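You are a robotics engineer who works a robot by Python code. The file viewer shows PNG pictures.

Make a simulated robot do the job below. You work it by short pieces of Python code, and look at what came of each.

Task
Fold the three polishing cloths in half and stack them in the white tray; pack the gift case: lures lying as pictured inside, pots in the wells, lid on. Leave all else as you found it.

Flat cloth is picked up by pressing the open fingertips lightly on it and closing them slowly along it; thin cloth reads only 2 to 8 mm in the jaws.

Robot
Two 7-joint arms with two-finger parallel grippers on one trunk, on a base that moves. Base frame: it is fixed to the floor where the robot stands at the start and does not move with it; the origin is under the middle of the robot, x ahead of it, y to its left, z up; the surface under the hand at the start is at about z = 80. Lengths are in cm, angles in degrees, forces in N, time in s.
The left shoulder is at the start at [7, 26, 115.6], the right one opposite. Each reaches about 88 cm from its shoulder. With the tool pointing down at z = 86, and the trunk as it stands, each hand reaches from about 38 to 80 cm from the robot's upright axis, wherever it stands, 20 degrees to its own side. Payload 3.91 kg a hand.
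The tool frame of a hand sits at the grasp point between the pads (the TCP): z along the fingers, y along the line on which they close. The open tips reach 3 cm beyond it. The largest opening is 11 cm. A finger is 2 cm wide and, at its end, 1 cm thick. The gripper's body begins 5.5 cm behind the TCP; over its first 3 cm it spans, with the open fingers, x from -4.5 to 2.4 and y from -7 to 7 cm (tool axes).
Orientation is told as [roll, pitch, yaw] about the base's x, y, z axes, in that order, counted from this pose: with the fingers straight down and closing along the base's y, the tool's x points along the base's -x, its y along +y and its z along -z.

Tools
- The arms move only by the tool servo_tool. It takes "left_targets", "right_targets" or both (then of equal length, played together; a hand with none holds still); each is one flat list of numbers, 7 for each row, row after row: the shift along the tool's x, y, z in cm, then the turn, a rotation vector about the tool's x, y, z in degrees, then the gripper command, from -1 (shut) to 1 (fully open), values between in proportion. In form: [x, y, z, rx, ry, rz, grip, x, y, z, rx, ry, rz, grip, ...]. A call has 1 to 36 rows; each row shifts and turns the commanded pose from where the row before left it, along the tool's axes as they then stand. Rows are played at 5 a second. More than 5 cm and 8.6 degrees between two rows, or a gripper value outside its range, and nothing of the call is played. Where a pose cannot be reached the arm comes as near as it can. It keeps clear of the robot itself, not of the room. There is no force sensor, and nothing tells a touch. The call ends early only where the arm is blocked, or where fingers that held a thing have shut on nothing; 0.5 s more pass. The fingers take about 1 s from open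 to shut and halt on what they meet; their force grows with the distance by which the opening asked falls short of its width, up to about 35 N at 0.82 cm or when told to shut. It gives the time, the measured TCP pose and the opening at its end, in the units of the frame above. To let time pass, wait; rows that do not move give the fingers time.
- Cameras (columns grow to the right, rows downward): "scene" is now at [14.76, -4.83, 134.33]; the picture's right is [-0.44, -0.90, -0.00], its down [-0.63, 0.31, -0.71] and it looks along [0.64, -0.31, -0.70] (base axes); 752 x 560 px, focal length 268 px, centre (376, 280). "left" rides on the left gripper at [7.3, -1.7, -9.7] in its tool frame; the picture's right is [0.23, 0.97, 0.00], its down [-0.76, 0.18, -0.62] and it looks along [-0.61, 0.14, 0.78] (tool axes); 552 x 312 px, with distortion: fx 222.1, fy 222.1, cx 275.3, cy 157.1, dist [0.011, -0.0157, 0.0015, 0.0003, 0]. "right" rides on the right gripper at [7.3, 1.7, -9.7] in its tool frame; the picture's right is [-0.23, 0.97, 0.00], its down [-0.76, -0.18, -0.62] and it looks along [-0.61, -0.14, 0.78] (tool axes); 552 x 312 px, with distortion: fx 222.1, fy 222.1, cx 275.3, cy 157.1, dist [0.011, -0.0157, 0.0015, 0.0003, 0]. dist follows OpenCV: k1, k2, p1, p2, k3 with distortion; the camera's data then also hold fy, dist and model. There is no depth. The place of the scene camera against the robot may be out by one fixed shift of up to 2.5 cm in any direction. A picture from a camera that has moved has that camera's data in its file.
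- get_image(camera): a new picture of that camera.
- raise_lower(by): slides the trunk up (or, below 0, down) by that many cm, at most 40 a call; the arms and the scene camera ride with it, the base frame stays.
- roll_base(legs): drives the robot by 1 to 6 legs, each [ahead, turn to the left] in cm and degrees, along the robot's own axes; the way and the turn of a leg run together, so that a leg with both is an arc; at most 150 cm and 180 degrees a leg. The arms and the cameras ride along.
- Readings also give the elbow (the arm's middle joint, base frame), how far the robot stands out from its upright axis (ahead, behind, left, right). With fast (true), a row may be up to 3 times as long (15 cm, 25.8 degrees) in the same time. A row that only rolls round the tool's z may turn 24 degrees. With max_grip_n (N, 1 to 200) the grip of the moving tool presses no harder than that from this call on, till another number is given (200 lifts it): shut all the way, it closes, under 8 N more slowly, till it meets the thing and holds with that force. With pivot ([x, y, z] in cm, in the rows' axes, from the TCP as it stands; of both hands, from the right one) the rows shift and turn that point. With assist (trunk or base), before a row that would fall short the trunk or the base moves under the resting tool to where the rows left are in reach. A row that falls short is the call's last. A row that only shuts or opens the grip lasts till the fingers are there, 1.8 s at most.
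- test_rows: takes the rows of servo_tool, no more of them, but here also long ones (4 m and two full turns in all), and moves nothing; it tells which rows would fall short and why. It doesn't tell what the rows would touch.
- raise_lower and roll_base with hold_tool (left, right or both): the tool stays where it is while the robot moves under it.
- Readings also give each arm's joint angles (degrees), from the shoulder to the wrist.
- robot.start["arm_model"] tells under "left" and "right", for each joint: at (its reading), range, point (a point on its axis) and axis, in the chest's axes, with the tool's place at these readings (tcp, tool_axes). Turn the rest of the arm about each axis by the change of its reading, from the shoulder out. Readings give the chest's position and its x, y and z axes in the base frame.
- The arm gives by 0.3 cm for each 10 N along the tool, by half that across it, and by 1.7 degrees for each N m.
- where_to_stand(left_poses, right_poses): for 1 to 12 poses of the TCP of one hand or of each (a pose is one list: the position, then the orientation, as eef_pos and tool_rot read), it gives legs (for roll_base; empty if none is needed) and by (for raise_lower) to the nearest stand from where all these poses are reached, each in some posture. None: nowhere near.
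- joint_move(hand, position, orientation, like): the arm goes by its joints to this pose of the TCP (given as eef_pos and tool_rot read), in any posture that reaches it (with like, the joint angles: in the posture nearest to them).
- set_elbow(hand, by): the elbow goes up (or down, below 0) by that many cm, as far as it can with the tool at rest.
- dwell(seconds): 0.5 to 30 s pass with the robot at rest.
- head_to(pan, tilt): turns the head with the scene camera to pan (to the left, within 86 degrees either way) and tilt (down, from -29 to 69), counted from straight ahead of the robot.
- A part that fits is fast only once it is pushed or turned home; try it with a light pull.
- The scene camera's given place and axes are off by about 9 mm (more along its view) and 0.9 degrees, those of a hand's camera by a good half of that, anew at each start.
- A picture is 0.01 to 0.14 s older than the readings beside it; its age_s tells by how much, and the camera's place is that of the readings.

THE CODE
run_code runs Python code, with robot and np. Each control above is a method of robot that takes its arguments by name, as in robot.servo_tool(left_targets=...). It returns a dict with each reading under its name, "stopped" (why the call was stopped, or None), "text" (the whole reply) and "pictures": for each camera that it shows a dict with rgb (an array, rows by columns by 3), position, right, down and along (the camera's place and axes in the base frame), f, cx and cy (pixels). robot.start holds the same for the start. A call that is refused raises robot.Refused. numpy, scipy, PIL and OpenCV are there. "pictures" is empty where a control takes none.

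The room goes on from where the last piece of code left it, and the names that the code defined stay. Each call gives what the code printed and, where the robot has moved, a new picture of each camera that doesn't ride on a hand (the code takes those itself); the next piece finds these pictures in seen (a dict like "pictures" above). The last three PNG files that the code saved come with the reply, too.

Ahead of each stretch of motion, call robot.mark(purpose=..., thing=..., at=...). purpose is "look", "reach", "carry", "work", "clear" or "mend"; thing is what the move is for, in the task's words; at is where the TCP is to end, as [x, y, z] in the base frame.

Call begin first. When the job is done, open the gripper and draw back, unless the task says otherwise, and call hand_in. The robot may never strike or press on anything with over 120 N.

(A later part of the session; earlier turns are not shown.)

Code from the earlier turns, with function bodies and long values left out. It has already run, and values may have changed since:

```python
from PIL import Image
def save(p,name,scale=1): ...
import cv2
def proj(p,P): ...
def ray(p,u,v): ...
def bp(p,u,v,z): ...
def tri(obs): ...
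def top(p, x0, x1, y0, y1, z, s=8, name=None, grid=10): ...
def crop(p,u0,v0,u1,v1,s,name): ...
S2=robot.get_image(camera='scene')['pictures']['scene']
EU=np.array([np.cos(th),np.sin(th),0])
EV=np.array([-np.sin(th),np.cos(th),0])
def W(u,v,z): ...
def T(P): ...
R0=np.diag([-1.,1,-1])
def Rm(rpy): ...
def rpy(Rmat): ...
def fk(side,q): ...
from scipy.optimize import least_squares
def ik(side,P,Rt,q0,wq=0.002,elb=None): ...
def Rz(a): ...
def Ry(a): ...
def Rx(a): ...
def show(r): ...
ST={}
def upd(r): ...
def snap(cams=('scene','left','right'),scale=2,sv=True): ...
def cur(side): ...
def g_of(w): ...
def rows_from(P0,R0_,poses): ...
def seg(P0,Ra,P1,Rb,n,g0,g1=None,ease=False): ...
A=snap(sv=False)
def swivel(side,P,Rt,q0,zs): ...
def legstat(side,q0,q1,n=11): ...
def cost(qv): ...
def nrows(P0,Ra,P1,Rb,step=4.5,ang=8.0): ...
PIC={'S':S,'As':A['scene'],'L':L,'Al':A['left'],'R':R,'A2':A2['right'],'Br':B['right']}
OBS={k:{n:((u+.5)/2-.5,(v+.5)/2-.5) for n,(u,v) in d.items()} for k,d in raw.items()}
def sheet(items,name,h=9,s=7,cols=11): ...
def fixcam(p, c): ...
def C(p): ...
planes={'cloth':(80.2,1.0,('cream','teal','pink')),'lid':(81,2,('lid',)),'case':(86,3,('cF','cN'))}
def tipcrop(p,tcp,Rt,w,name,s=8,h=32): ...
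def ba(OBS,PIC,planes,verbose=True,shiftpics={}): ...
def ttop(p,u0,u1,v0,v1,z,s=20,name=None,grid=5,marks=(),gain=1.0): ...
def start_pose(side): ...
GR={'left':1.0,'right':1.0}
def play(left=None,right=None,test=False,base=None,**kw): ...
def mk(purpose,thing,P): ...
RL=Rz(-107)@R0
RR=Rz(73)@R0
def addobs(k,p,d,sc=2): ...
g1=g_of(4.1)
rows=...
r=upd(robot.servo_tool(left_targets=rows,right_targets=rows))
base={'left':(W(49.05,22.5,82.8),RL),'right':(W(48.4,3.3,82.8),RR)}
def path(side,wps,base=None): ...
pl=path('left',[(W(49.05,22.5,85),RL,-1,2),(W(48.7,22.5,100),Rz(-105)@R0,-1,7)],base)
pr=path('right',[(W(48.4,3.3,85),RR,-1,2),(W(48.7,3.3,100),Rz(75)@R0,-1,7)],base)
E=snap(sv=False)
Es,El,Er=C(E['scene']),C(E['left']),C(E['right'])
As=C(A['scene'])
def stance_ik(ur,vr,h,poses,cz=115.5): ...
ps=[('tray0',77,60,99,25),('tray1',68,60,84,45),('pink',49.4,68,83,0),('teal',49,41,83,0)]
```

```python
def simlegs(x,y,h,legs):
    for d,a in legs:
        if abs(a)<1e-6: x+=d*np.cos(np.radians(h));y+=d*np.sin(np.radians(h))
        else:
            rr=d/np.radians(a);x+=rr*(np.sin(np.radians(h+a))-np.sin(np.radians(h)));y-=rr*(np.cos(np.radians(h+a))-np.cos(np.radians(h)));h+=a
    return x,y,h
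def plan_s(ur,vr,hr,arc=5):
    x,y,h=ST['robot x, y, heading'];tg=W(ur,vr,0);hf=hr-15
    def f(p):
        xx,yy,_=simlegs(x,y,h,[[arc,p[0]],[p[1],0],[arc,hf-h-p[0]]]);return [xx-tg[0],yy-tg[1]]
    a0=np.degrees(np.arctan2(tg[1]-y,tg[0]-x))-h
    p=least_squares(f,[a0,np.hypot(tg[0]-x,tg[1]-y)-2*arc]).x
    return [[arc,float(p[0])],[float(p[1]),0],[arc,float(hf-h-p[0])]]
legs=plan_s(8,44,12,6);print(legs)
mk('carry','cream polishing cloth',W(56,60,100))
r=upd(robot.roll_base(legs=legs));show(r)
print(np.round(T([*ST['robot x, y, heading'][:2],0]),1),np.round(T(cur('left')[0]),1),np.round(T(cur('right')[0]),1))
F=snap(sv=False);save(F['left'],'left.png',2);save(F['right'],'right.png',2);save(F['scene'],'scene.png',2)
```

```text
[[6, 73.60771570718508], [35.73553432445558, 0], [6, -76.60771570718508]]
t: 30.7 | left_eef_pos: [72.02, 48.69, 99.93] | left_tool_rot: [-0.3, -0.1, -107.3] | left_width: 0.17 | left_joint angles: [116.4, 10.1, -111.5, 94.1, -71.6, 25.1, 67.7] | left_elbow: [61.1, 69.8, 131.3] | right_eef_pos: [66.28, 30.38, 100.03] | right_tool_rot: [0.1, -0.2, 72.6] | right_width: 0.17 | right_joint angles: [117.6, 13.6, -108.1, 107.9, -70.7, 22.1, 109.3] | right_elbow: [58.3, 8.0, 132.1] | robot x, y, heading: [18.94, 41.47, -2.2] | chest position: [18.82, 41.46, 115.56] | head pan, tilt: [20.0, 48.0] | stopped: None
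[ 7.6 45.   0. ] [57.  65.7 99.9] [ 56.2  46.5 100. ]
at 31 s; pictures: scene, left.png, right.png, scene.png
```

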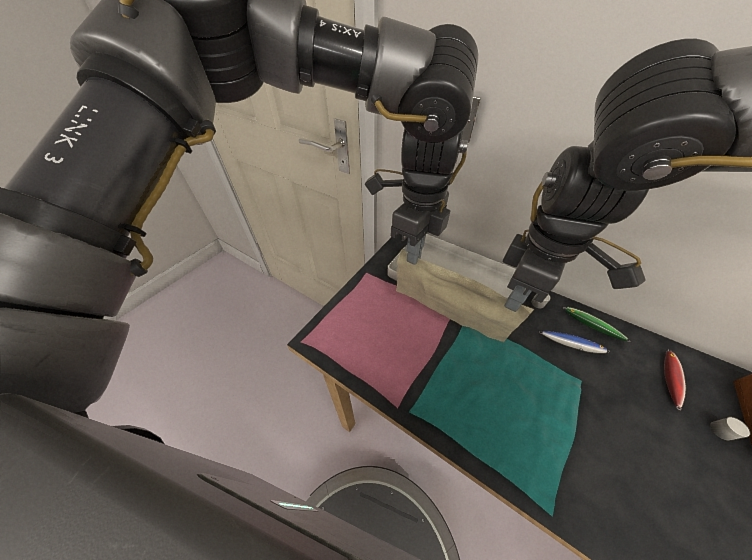

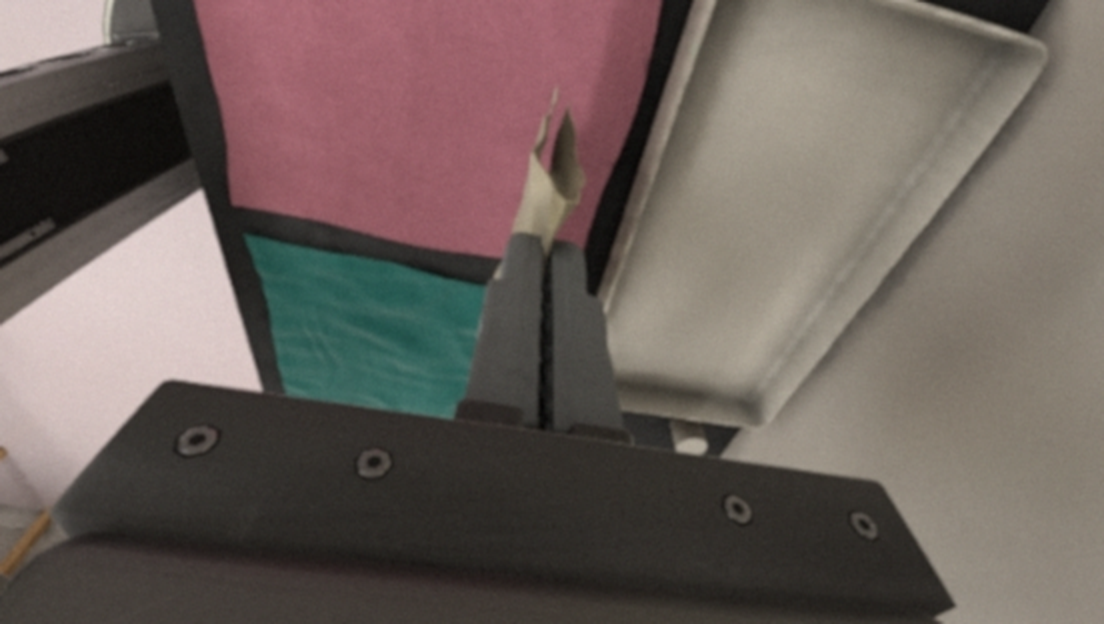

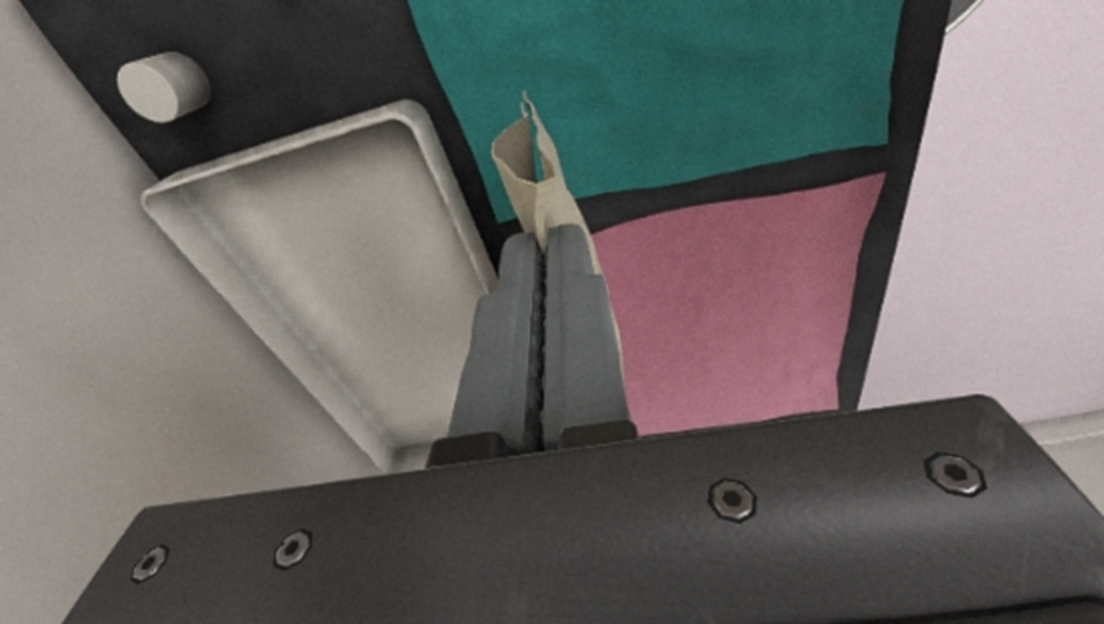

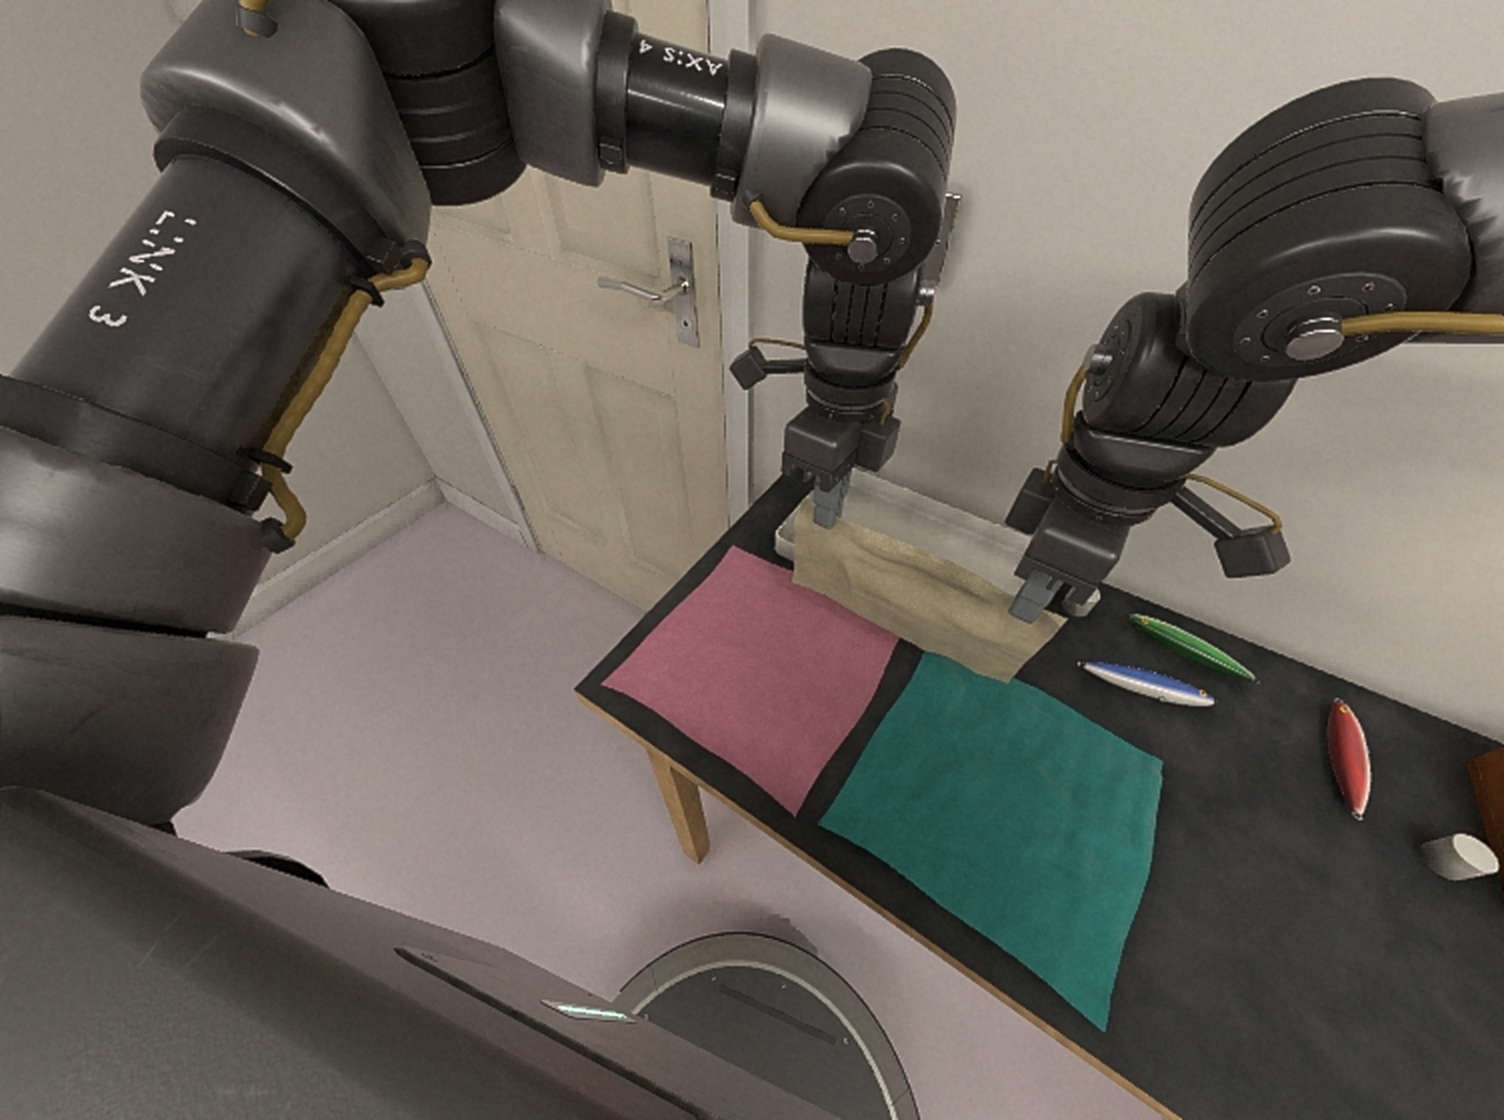

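```python
addobs('Fs',F['scene'],dict(pinkNL=(600,684),pinkFL=(733,546),pinkNR=(796,815),tealNL=(818,823),tealNR=(1106,1031),tealFR=(1163,762),tealFL=(924,651)))
addobs('Fl',F['left'],dict(pinkNR=(230,205),tealNL=(243,233)))
addobs('Fr',F['right'],dict(tealNL=(888,144),pinkNR=(886,171),tealFL=(498,222)))
CAL_,zs_,X_=ba(OBS,PIC,planes,shiftpics={'Fs':1,'Fl':1,'Fr':1})
for n in X_:
    if n.startswith(('pink','teal')): print(n,np.round(T(X_[n]),2))
Image.fromarray(np.hstack([ttop(p,58,90,36,82,83.5,15) for p in (F['left'],F['right'])])).save('c1.png')
Image.fromarray(np.hstack([ttop(p,32,66,24,84,80.5,12) for p in (F['scene'],)]+[ttop(F['left'],32,66,40,84,80.5,12)])).save('c2.png')
for uv in [(316,58),(344,101)]:
    d=ray(C(S2),*uv);o=C(S2)['position'];print('switch',np.round(T(o+d*(84-o@EU)/(d@EU)),1))
```

```text
scene [-0.23  0.28  0.06] [0.44 0.31 0.08]
left [ 0.15 -0.06  0.34] [ 0.3  -0.12  0.02]
right [-0.08 -0.27  0.04] [ 0.08 -0.21  1.03]
tip [0.96 5.43 2.62] shifts [-0.04  0.4   0.37]
{'case': (85.24, 0.18), 'cloth': (80.5, 0.12), 'lid': (81.18, 0.14)}
S rms 0.67 [('lidNL', [1.5, -0.4])]
As rms 0.53 []
L rms 0.69 []
Al rms 0.43 []
R rms 0.8 [('lidNR', [1.8, 0.6])]
A2 rms 0.37 []
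Br rms 0.53 []
Dl rms 0.33 []
Dr rms 0.51 []
Fs rms 1.74 [('tealFL', [2.0, -5.9])]
Fl rms 0.3 []
Fr rms 0.52 []
pinkFL [62.34 79.9  80.5 ]
pinkFR [61.56 55.31 80.5 ]
pinkNL [36.98 80.63 80.51]
pinkNR [36.61 55.82 80.52]
tealFL [62.07 52.3  80.48]
tealFR [60.76 27.49 80.45]
tealNL [37.04 53.77 80.66]
tealNR [35.91 29.09 80.6 ]
switch [ 84.   76.2 118.6]
switch [ 84.   67.  109.5]
at 31 s; pictures: c1.png, c2.png
```

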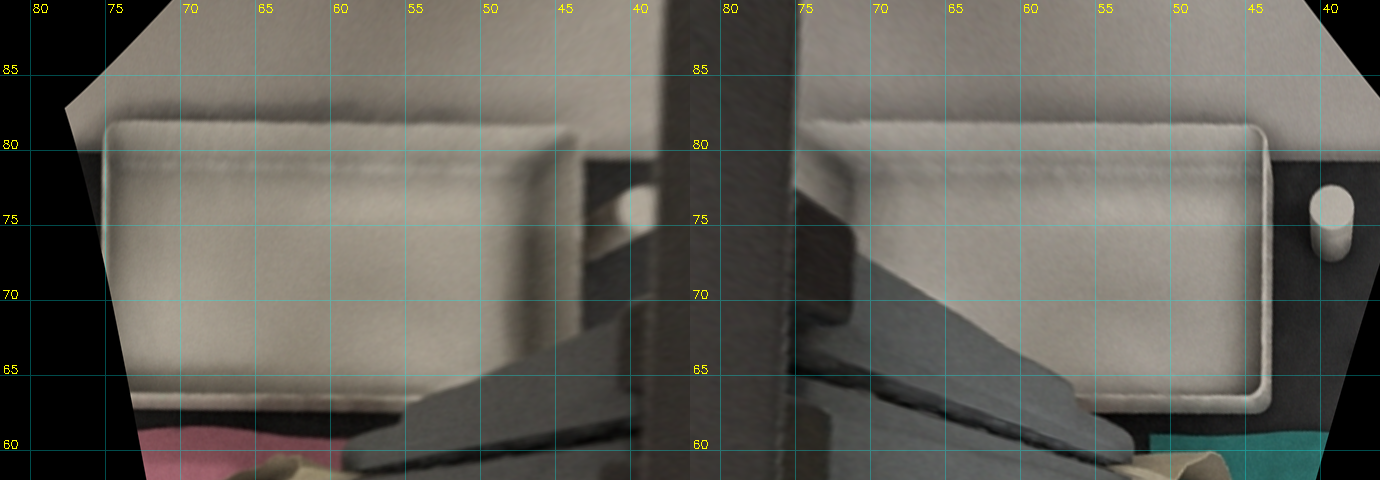

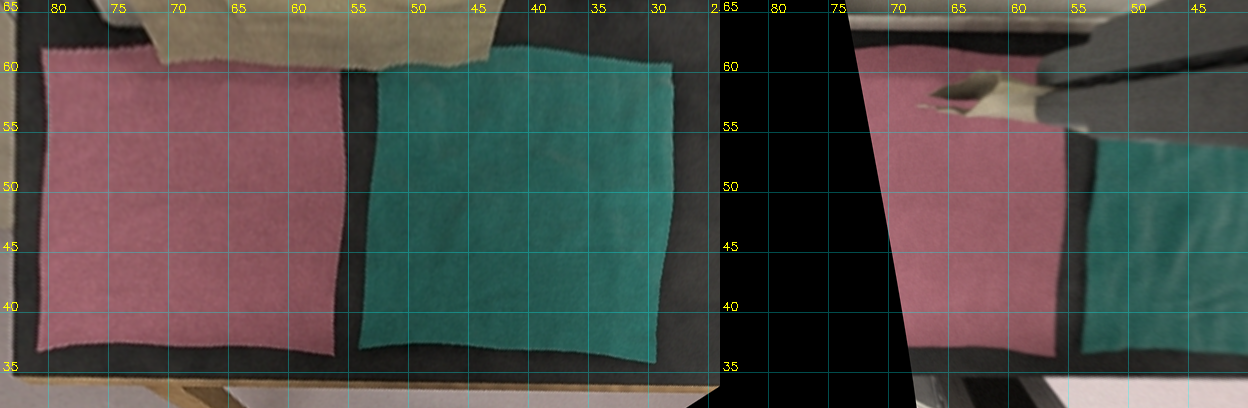

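```python
del OBS['Fs']['tealFL']
from scipy.interpolate import PchipInterpolator
TIP=2.65
def hp(side,u,v,z,tilt,half,skew=0.0):
    sg=1 if side=='left' else -1
    Rt=Rz(-15+skew)@Ry(-tilt)@Rz(-90*sg)@R0
    tip=W(u,v,z)+Rz(skew)@EV*sg*half
    return tip-Rt[:,2]*TIP,Rt
def pair_now():
    tl=[T(cur(s)[0]+cur(s)[1][:,2]*TIP) for s in('left','right')];d=tl[0]-tl[1]
    return (tl[0]+tl[1])/2,np.hypot(d[0],d[1])/2,-np.degrees(np.arctan2(d[0],d[1]))
def pair_path(keys,half):
    # keys: (row, u, v, z, tilt, skew, grip)
    k=np.array(keys,float);f=PchipInterpolator(k[:,0],k[:,1:]);o={'left':[],'right':[]}
    for i in range(1,int(k[-1,0])+1):
        u,v,z,tl,sk,g=f(i)
        for s in o: o[s].append((*hp(s,u,v,z,tl,half,sk),float(np.clip(g,-1,1))))
    return o['left'],o['right']
c,half,sk=pair_now();print(c,half,sk)
pl,pr=pair_path([(0,*c,0,sk,-1),(2,60,57,97.5,4,sk*.8,-1),(7,73,59.2,97.4,20,-.5,-1),(11,78.8,59.5,95.5,28,0,-1),(14,79.3,59.5,93.0,30,0,-1)],half)
mk('carry','cream polishing cloth',pl[-1][0])
if play(pl,pr,test=True): play(pl,pr)
G=snap(sv=False);save(G['left'],'left.png',2);save(G['right'],'right.png',2);crop(G['scene'],350,170,600,370,5,'c1.png')
```

```text
[56.55221822 56.08790016 97.33003027] 9.587368244253097 -2.3780689021653396
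every row is in reach
left at [77.92 69.12 95.24] err [-0.06  0.03 -0.05] roterr [-0.1  0.1 -0. ] w 0.17 q [105.5, 3.7, -122.0, 62.7, -48.8, 4.7, 52.6]
right at [77.97 49.96 95.25] err [-0.01  0.05 -0.04] roterr [ 0.1  0.2 -0.1] w 0.17 q [110.1, 2.3, -125.8, 73.9, -59.2, -1.1, 86.3]
t 34.6 stopped: None
["left joints allow a turn about the tool's z of: [240.0, -330.0]", "right joints allow a turn about the tool's z of: [100.0, -270.0]"]
at 35 s; pictures: scene, left.png, right.png, c1.png
```

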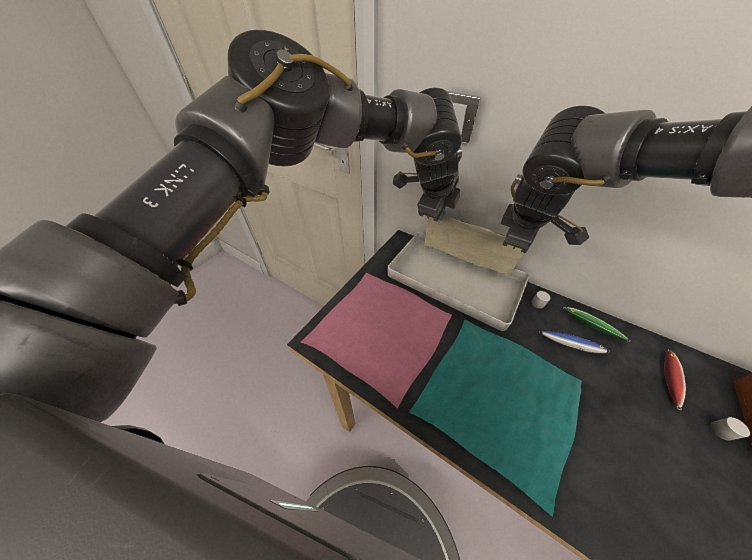

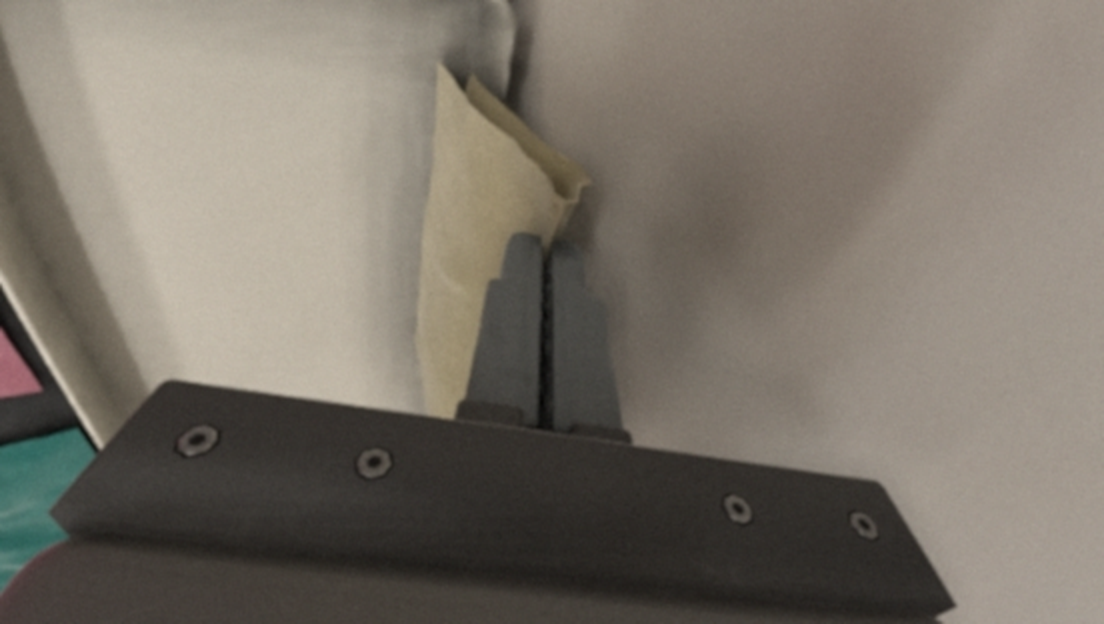

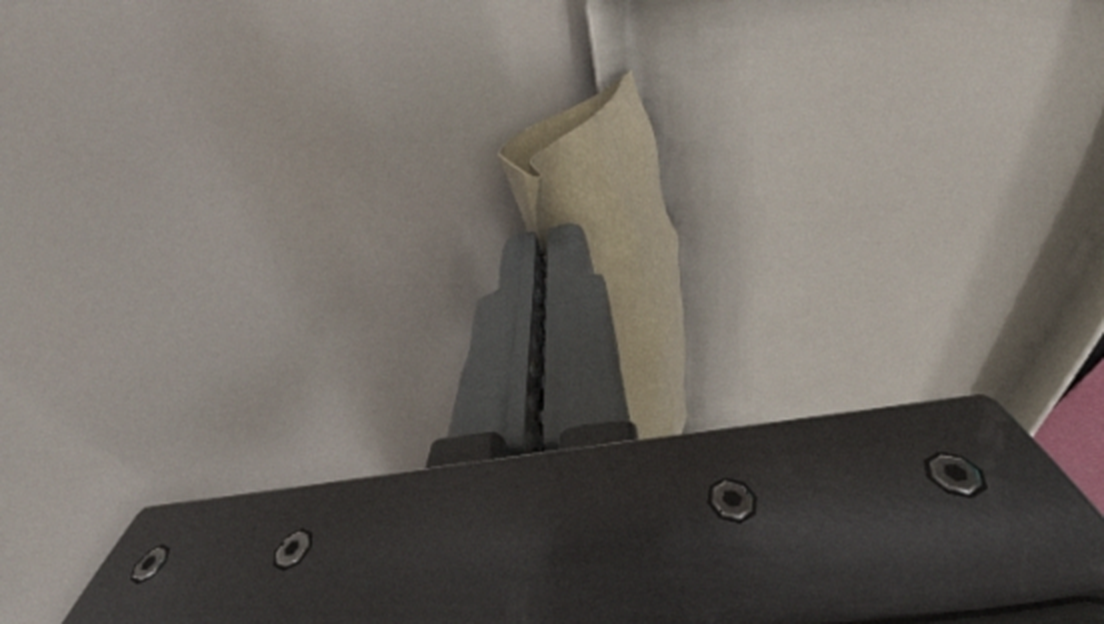

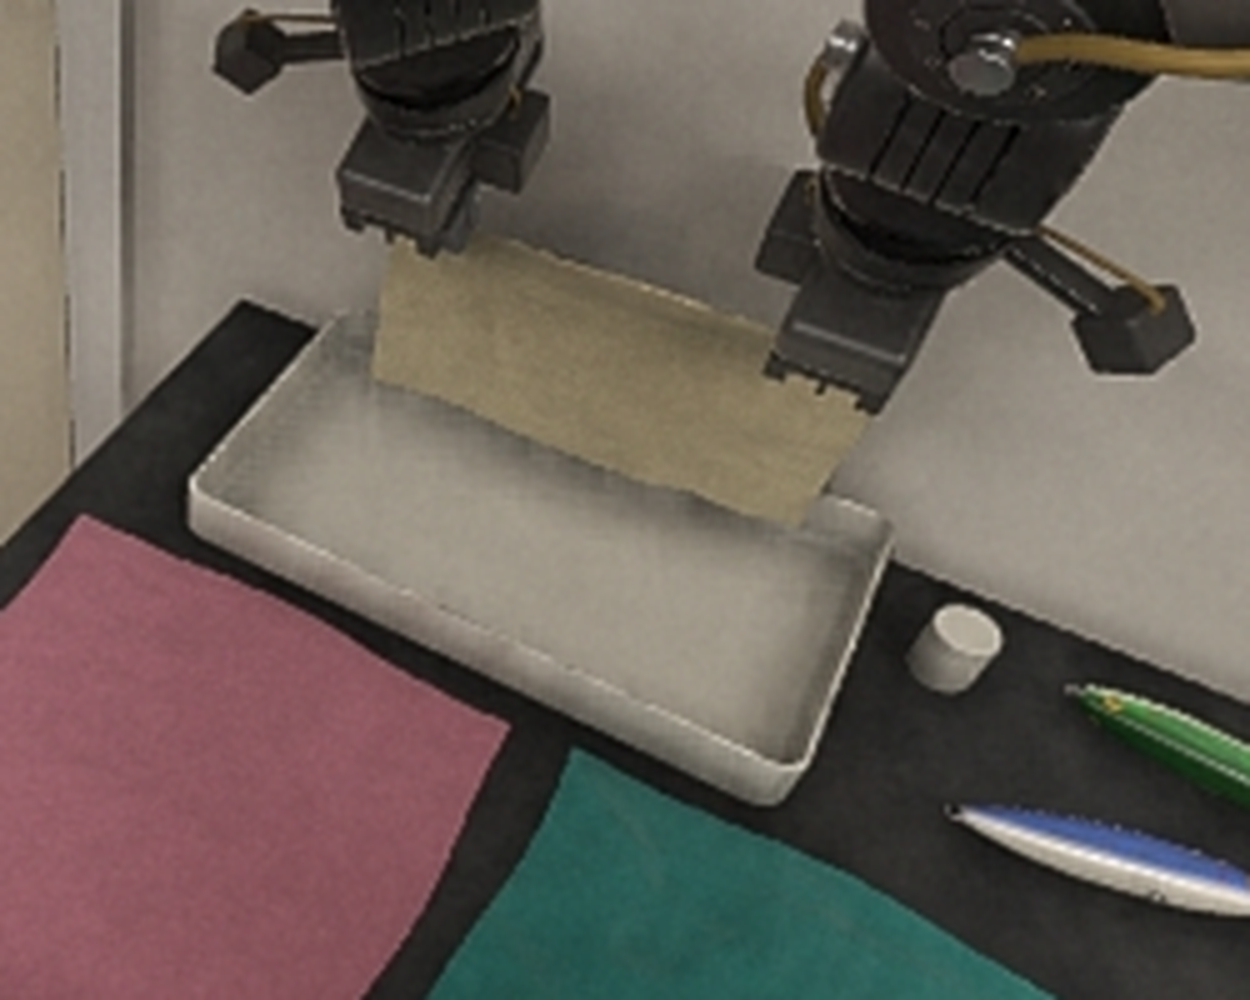

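```python
Gs,Gl,Gr=C(G['scene']),C(G['left']),C(G['right'])
for ob in ([(Gs,424.1,245.1),(Gl,220.3,31.3)],[(Gs,508.9,274.9),(Gr,314.3,34.3)]):
    x,e=tri(ob);print(np.round(T(x),1),e)
Image.fromarray(np.hstack([ttop(G['scene'],58,90,36,82,z,15) for z in (80.3,83.5)])).save('c1.png')
```

```text
[79.9 72.  81. ] [array([-0.2,  0.1]), array([0.4, 0.6])]
[81.3 47.7 81.1] [array([-0.1, -0.1]), array([ 0.2, -0.5])]
at 35 s; pictures: c1.png
```

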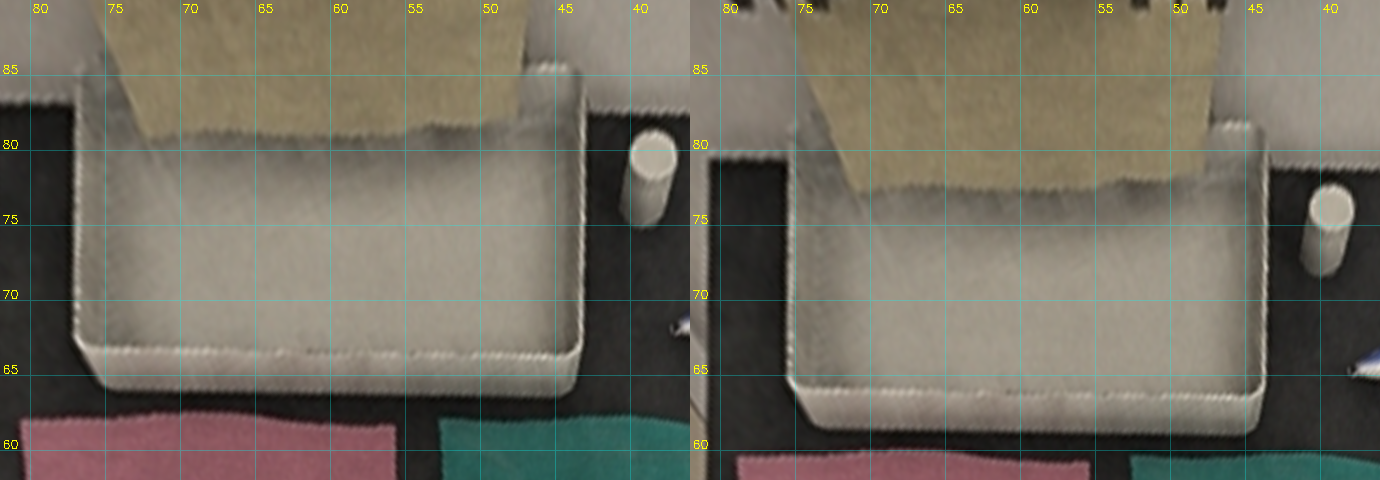

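```python
pl,pr=pair_path([(0,79.3,59.5,93,30,0,-1),(2,77.5,59.5,92.1,30,0,-1),(5,74.1,59.5,89,30,0,-1),(8,70.9,59.5,85.5,30,0,-1),(11,68.6,59.5,82.9,30,0,-1),(13,67.8,59.5,82.1,30,0,-1)],half)
mk('carry','cream polishing cloth',pl[-1][0])
if play(pl,pr,test=True): play(pl,pr)
G=snap(sv=False);save(G['left'],'left.png',2);save(G['right'],'right.png',2);crop(G['scene'],350,170,600,370,5,'c1.png')
```

```text
every row is in reach
left at [66.57 69.08 84.44] err [ 0.09 -0.    0.05] roterr [-0.1  0.1 -0. ] w 0.17 q [99.4, 13.6, -123.2, 93.2, -46.0, -19.8, 64.6]
right at [66.55 49.8  84.4 ] err [ 0.07 -0.11  0.01] roterr [ 0.3 -0.2 -0. ] w 0.17 q [102.1, 1.2, -126.0, 96.4, -62.1, -20.6, 108.1]
t 39.0 stopped: None
["left joints allow a turn about the tool's z of: [250.0, -120.0]", "right joints allow a turn about the tool's z of: [70.0, -290.0]"]
at 39 s; pictures: scene, left.png, right.png, c1.png
```

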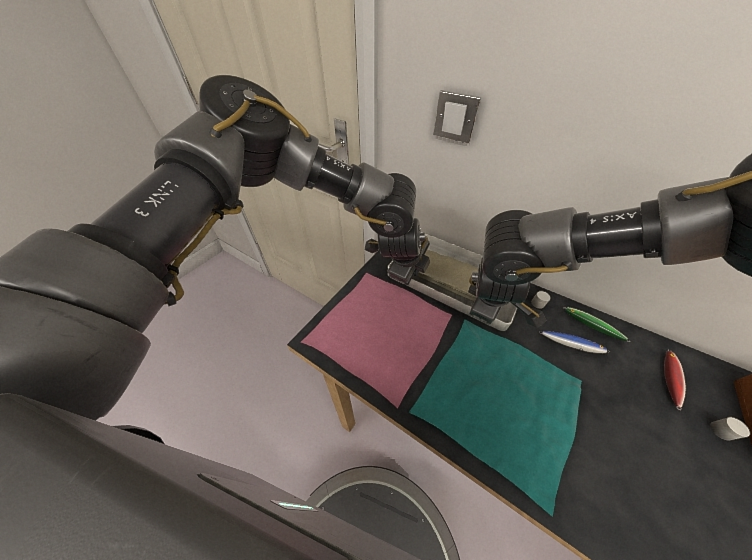

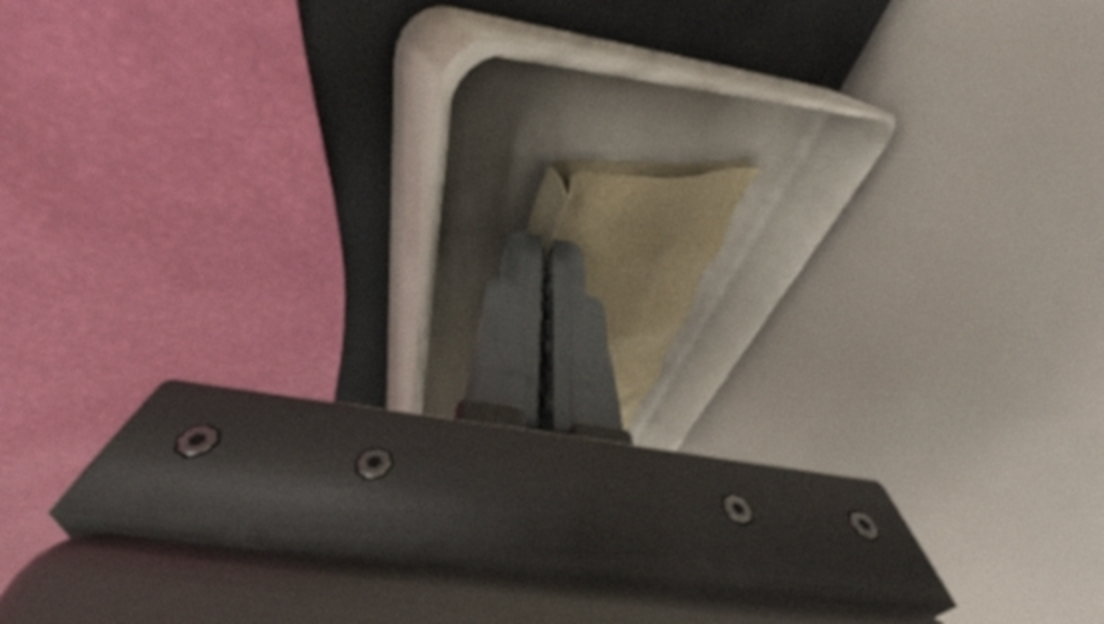

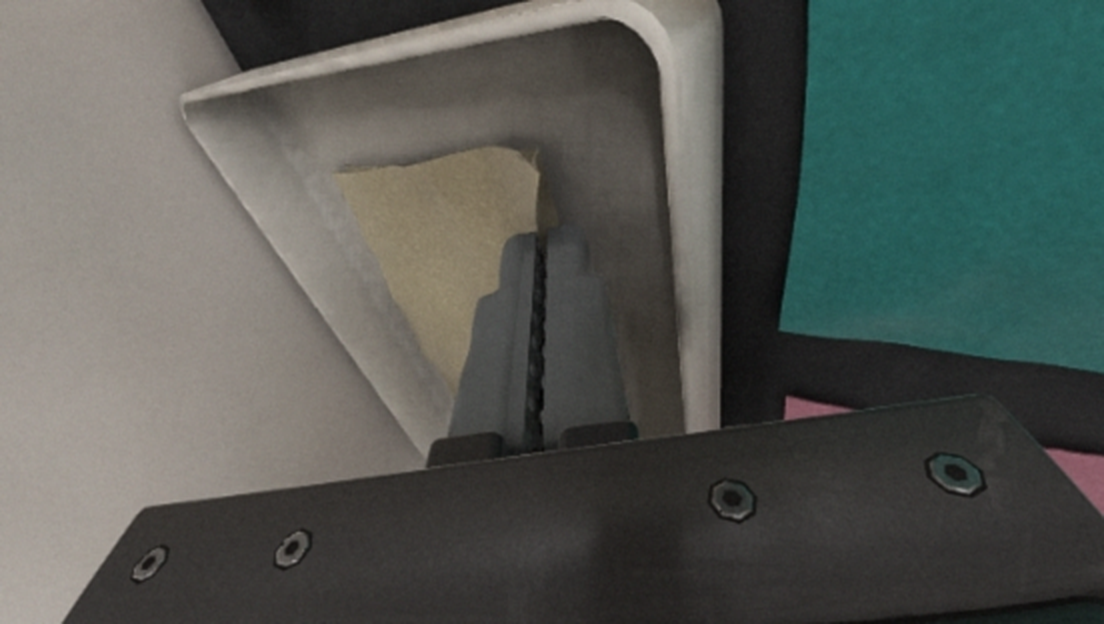

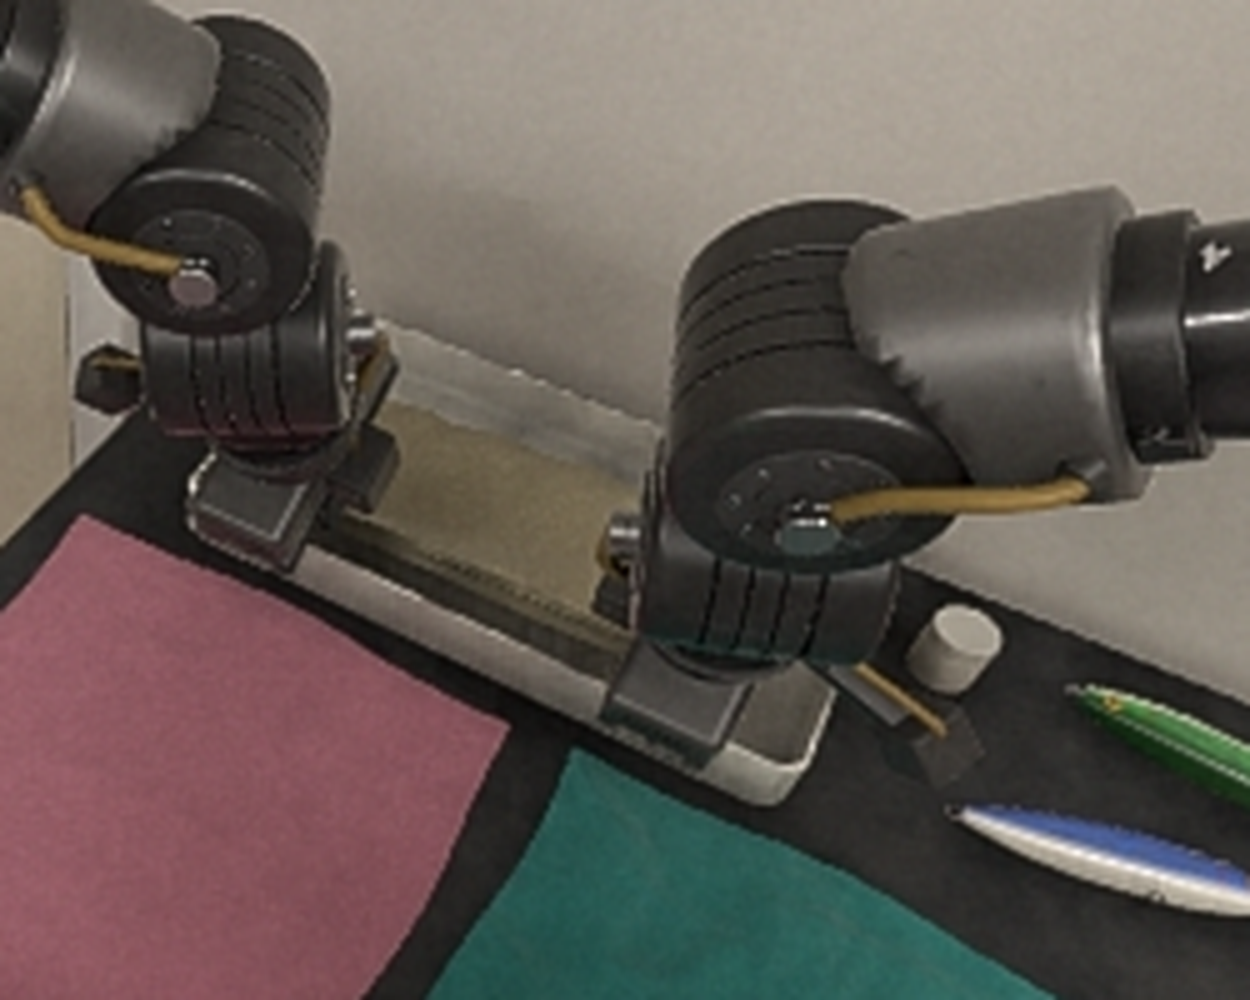

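```python
def outline(p,col,u0=33,u1=66,v0=24,v1=84,s=10,z=80.5):
    im=ttop(p,u0,u1,v0,v1,z,s,grid=0).astype(float)
    m=(im[...,1]-im[...,0]>25) if col=='teal' else ((im[...,0]-im[...,1]>28)&(im[...,2]>im[...,1]))
    n,lab,st,_=cv2.connectedComponentsWithStats(m.astype(np.uint8));m=lab==1+np.argmax(st[1:,4])
    U=u1-(np.arange(m.shape[0])+.5)/s;V=v1-(np.arange(m.shape[1])+.5)/s
    return m,U,V
for col in('teal','pink'):
    for nm,p in(('Gs',G['scene']),('Fl',F['left']),('Fr',F['right'])):
        m,U,V=outline(p,col)
        row=m[np.argmin(abs(U-49.3))];vs=V[row]
        if len(vs)==0: continue
        print(col,nm,'v at mid',round(vs.max(),1),round(vs.min(),1),[(round(v,1),round(U[m[:,np.argmin(abs(V-v))]].min(),1),round(U[m[:,np.argmin(abs(V-v))]].max(),1)) for v in np.linspace(vs.max()-2.8,vs.min()+2.8,4).tolist()])
```

```text
teal Gs v at mid 53.2 28.0 [(50.4, np.float64(37.4), np.float64(61.6)), (43.8, np.float64(37.2), np.float64(62.0)), (37.3, np.float64(36.8), np.float64(61.8)), (30.8, np.float64(35.8), np.float64(60.8))]
teal Fl v at mid 53.0 35.8 [(50.2, np.float64(37.0), np.float64(54.2)), (46.3, np.float64(37.0), np.float64(54.0)), (42.4, np.float64(36.8), np.float64(53.6)), (38.5, np.float64(36.6), np.float64(53.2))]
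teal Fr v at mid 53.2 43.0 [(50.4, np.float64(37.0), np.float64(61.8)), (48.8, np.float64(37.0), np.float64(61.6)), (47.3, np.float64(37.0), np.float64(61.8)), (45.8, np.float64(39.0), np.float64(61.8))]
pink Gs v at mid 80.4 55.2 [(77.7, np.float64(37.2), np.float64(61.8)), (71.1, np.float64(37.4), np.float64(62.2)), (64.6, np.float64(37.2), np.float64(62.0)), (58.0, np.float64(36.8), np.float64(61.4))]
pink Fl v at mid 70.4 55.2 [(67.7, np.float64(37.2), np.float64(62.2)), (64.4, np.float64(37.2), np.float64(61.8)), (61.2, np.float64(37.0), np.float64(61.4)), (57.9, np.float64(36.6), np.float64(61.2))]
pink Fr v at mid 80.2 55.2 [(77.5, np.float64(37.0), np.float64(56.2)), (71.0, np.float64(37.2), np.float64(56.0)), (64.5, np.float64(37.2), np.float64(55.4)), (57.9, np.float64(36.6), np.float64(55.6))]
at 39 s; pictures: none, as the robot has not moved
```

```python
gr=g_of(1.5);gp=g_of(4.5)
pl,pr=pair_path([(0,67.8,59.5,82.1,30,0,-1),(1,67.8,59.5,82.15,30,0,gr),(3,67.75,59.5,82.3,30,0,gr),(6,66.2,59.5,86,29,0,gr),(9,62,57.5,91,22,0,g_of(3))],half)
mk('clear','cream polishing cloth',pl[-1][0])
if play(pl,pr,test=True): play(pl,pr)
G=snap(sv=False);save(G['left'],'left.png',2);save(G['right'],'right.png',2);crop(G['scene'],350,170,600,370,5,'c1.png')
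```

```text
every row is in reach
left at [60.95 67.02 93.44] err [-0.06 -0.07 -0.02] roterr [ 0.3 -0.2  0.1] w 2.97 q [111.8, 13.6, -118.3, 104.9, -57.8, -6.8, 76.9]
right at [61.04 47.88 93.53] err [ 0.03 -0.03  0.07] roterr [-0.3 -0.   0.1] w 2.97 q [113.5, 6.2, -117.3, 110.2, -68.8, -6.1, 114.3]
t 41.3 stopped: None
["left joints allow a turn about the tool's z of: [260.0, -100.0]", "right joints allow a turn about the tool's z of: [60.0, -290.0]"]
at 41 s; pictures: scene, left.png, right.png, c1.png
```

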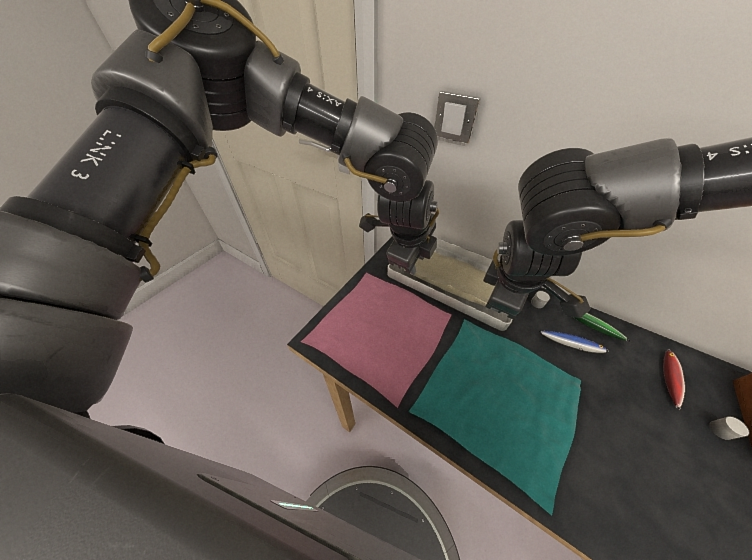

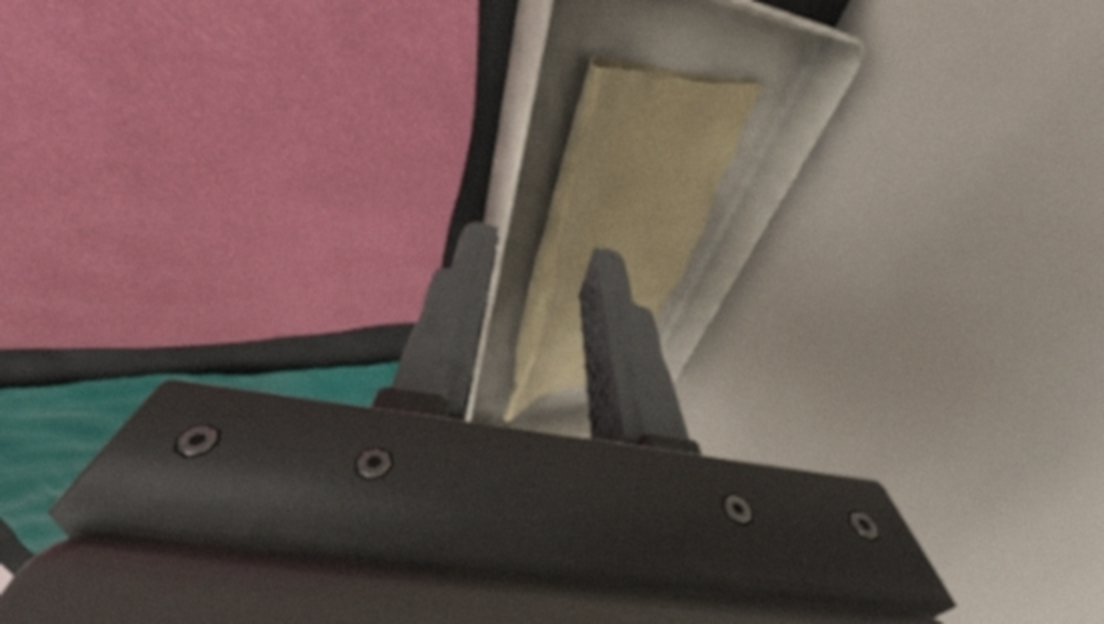

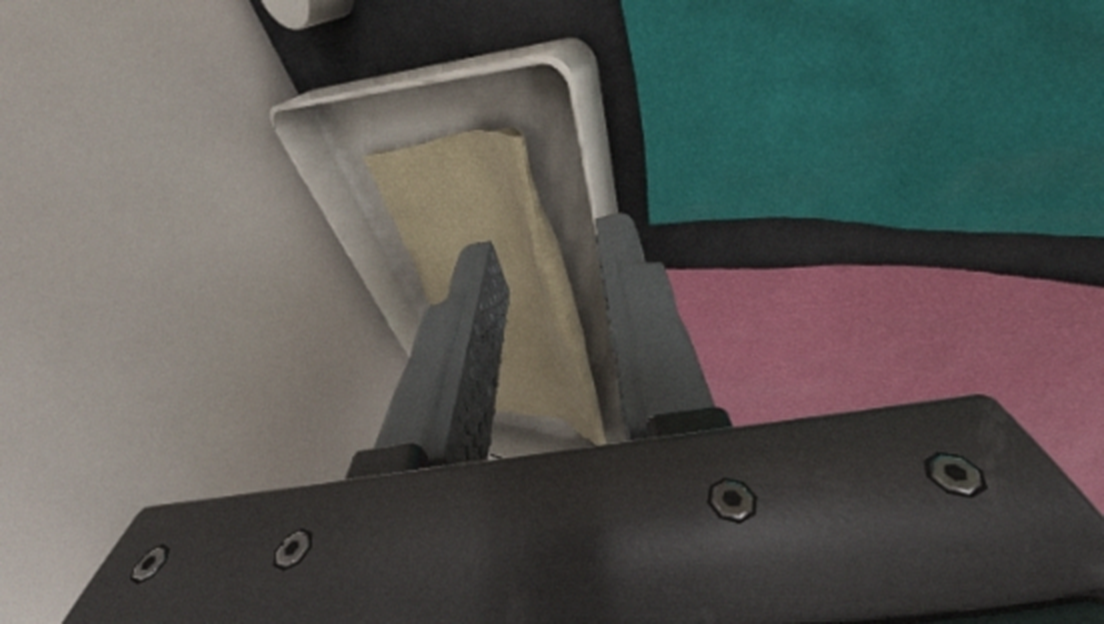

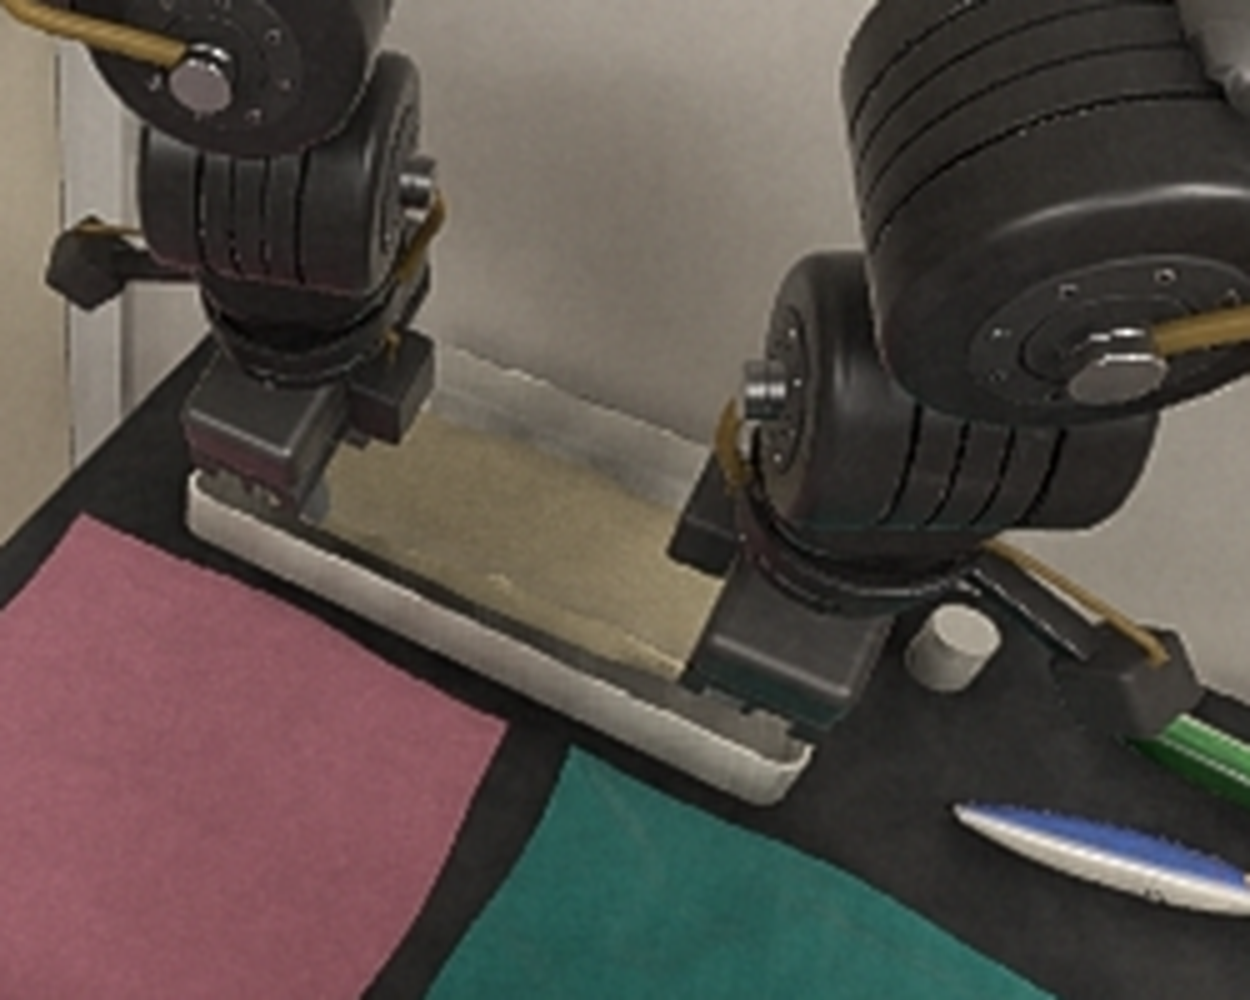

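```python
Image.fromarray(np.vstack([ttop(p,62,84,42,78,81,24,gain=1.4) for p in (G['left'],G['right'])])).save('c1.png')
```

```text
at 41 s; pictures: c1.png
```

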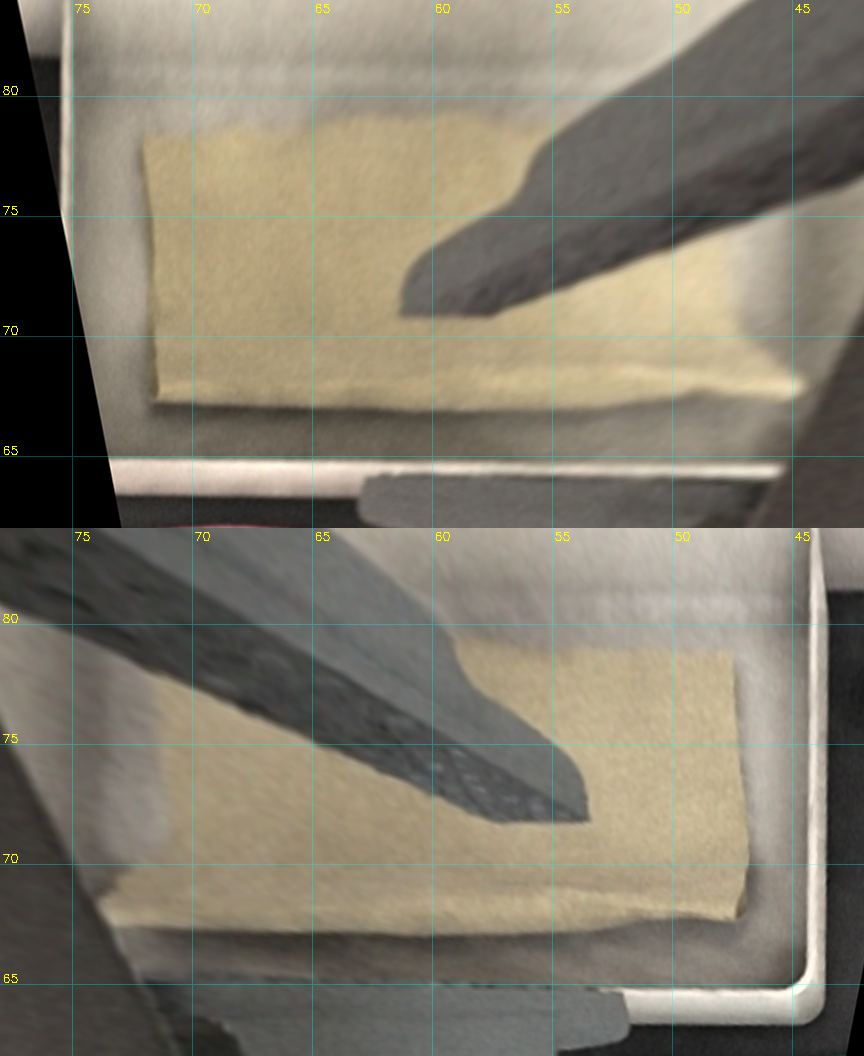

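```python
def crops(items,name):
    ims=[]
    for p,(u0,v0,u1,v1),s,g in items:
        im=np.asarray(Image.fromarray(p['rgb'][v0:v1,u0:u1]).resize(((u1-u0)*s,(v1-v0)*s),Image.BICUBIC)).astype(float)
        ims.append(np.clip(im*g,0,255).astype(np.uint8))
    H=max(i.shape[0] for i in ims)
    Image.fromarray(np.hstack([np.pad(i,((0,H-i.shape[0]),(0,4),(0,0))) for i in ims])).save(name)
crops([(G['left'],(280,15,390,75),7,1.7),(G['right'],(175,50,285,110),7,1.5)],'c1.png')
crops([(G['left'],(240,160,310,220),9,1.7),(G['right'],(240,170,310,230),9,1.7)],'c2.png')
Gl,Gr=C(G['left']),C(G['right'])
for ob in ([(Gl,252.5,210),(Gr,261,66.5)],):
    x,e=tri(ob);print(np.round(T(x),1),e)
```

```text
[66.8 46.8 82.5] [array([-0.2, -0. ]), array([-0.3,  0.1])]
at 41 s; pictures: c1.png, c2.png
```

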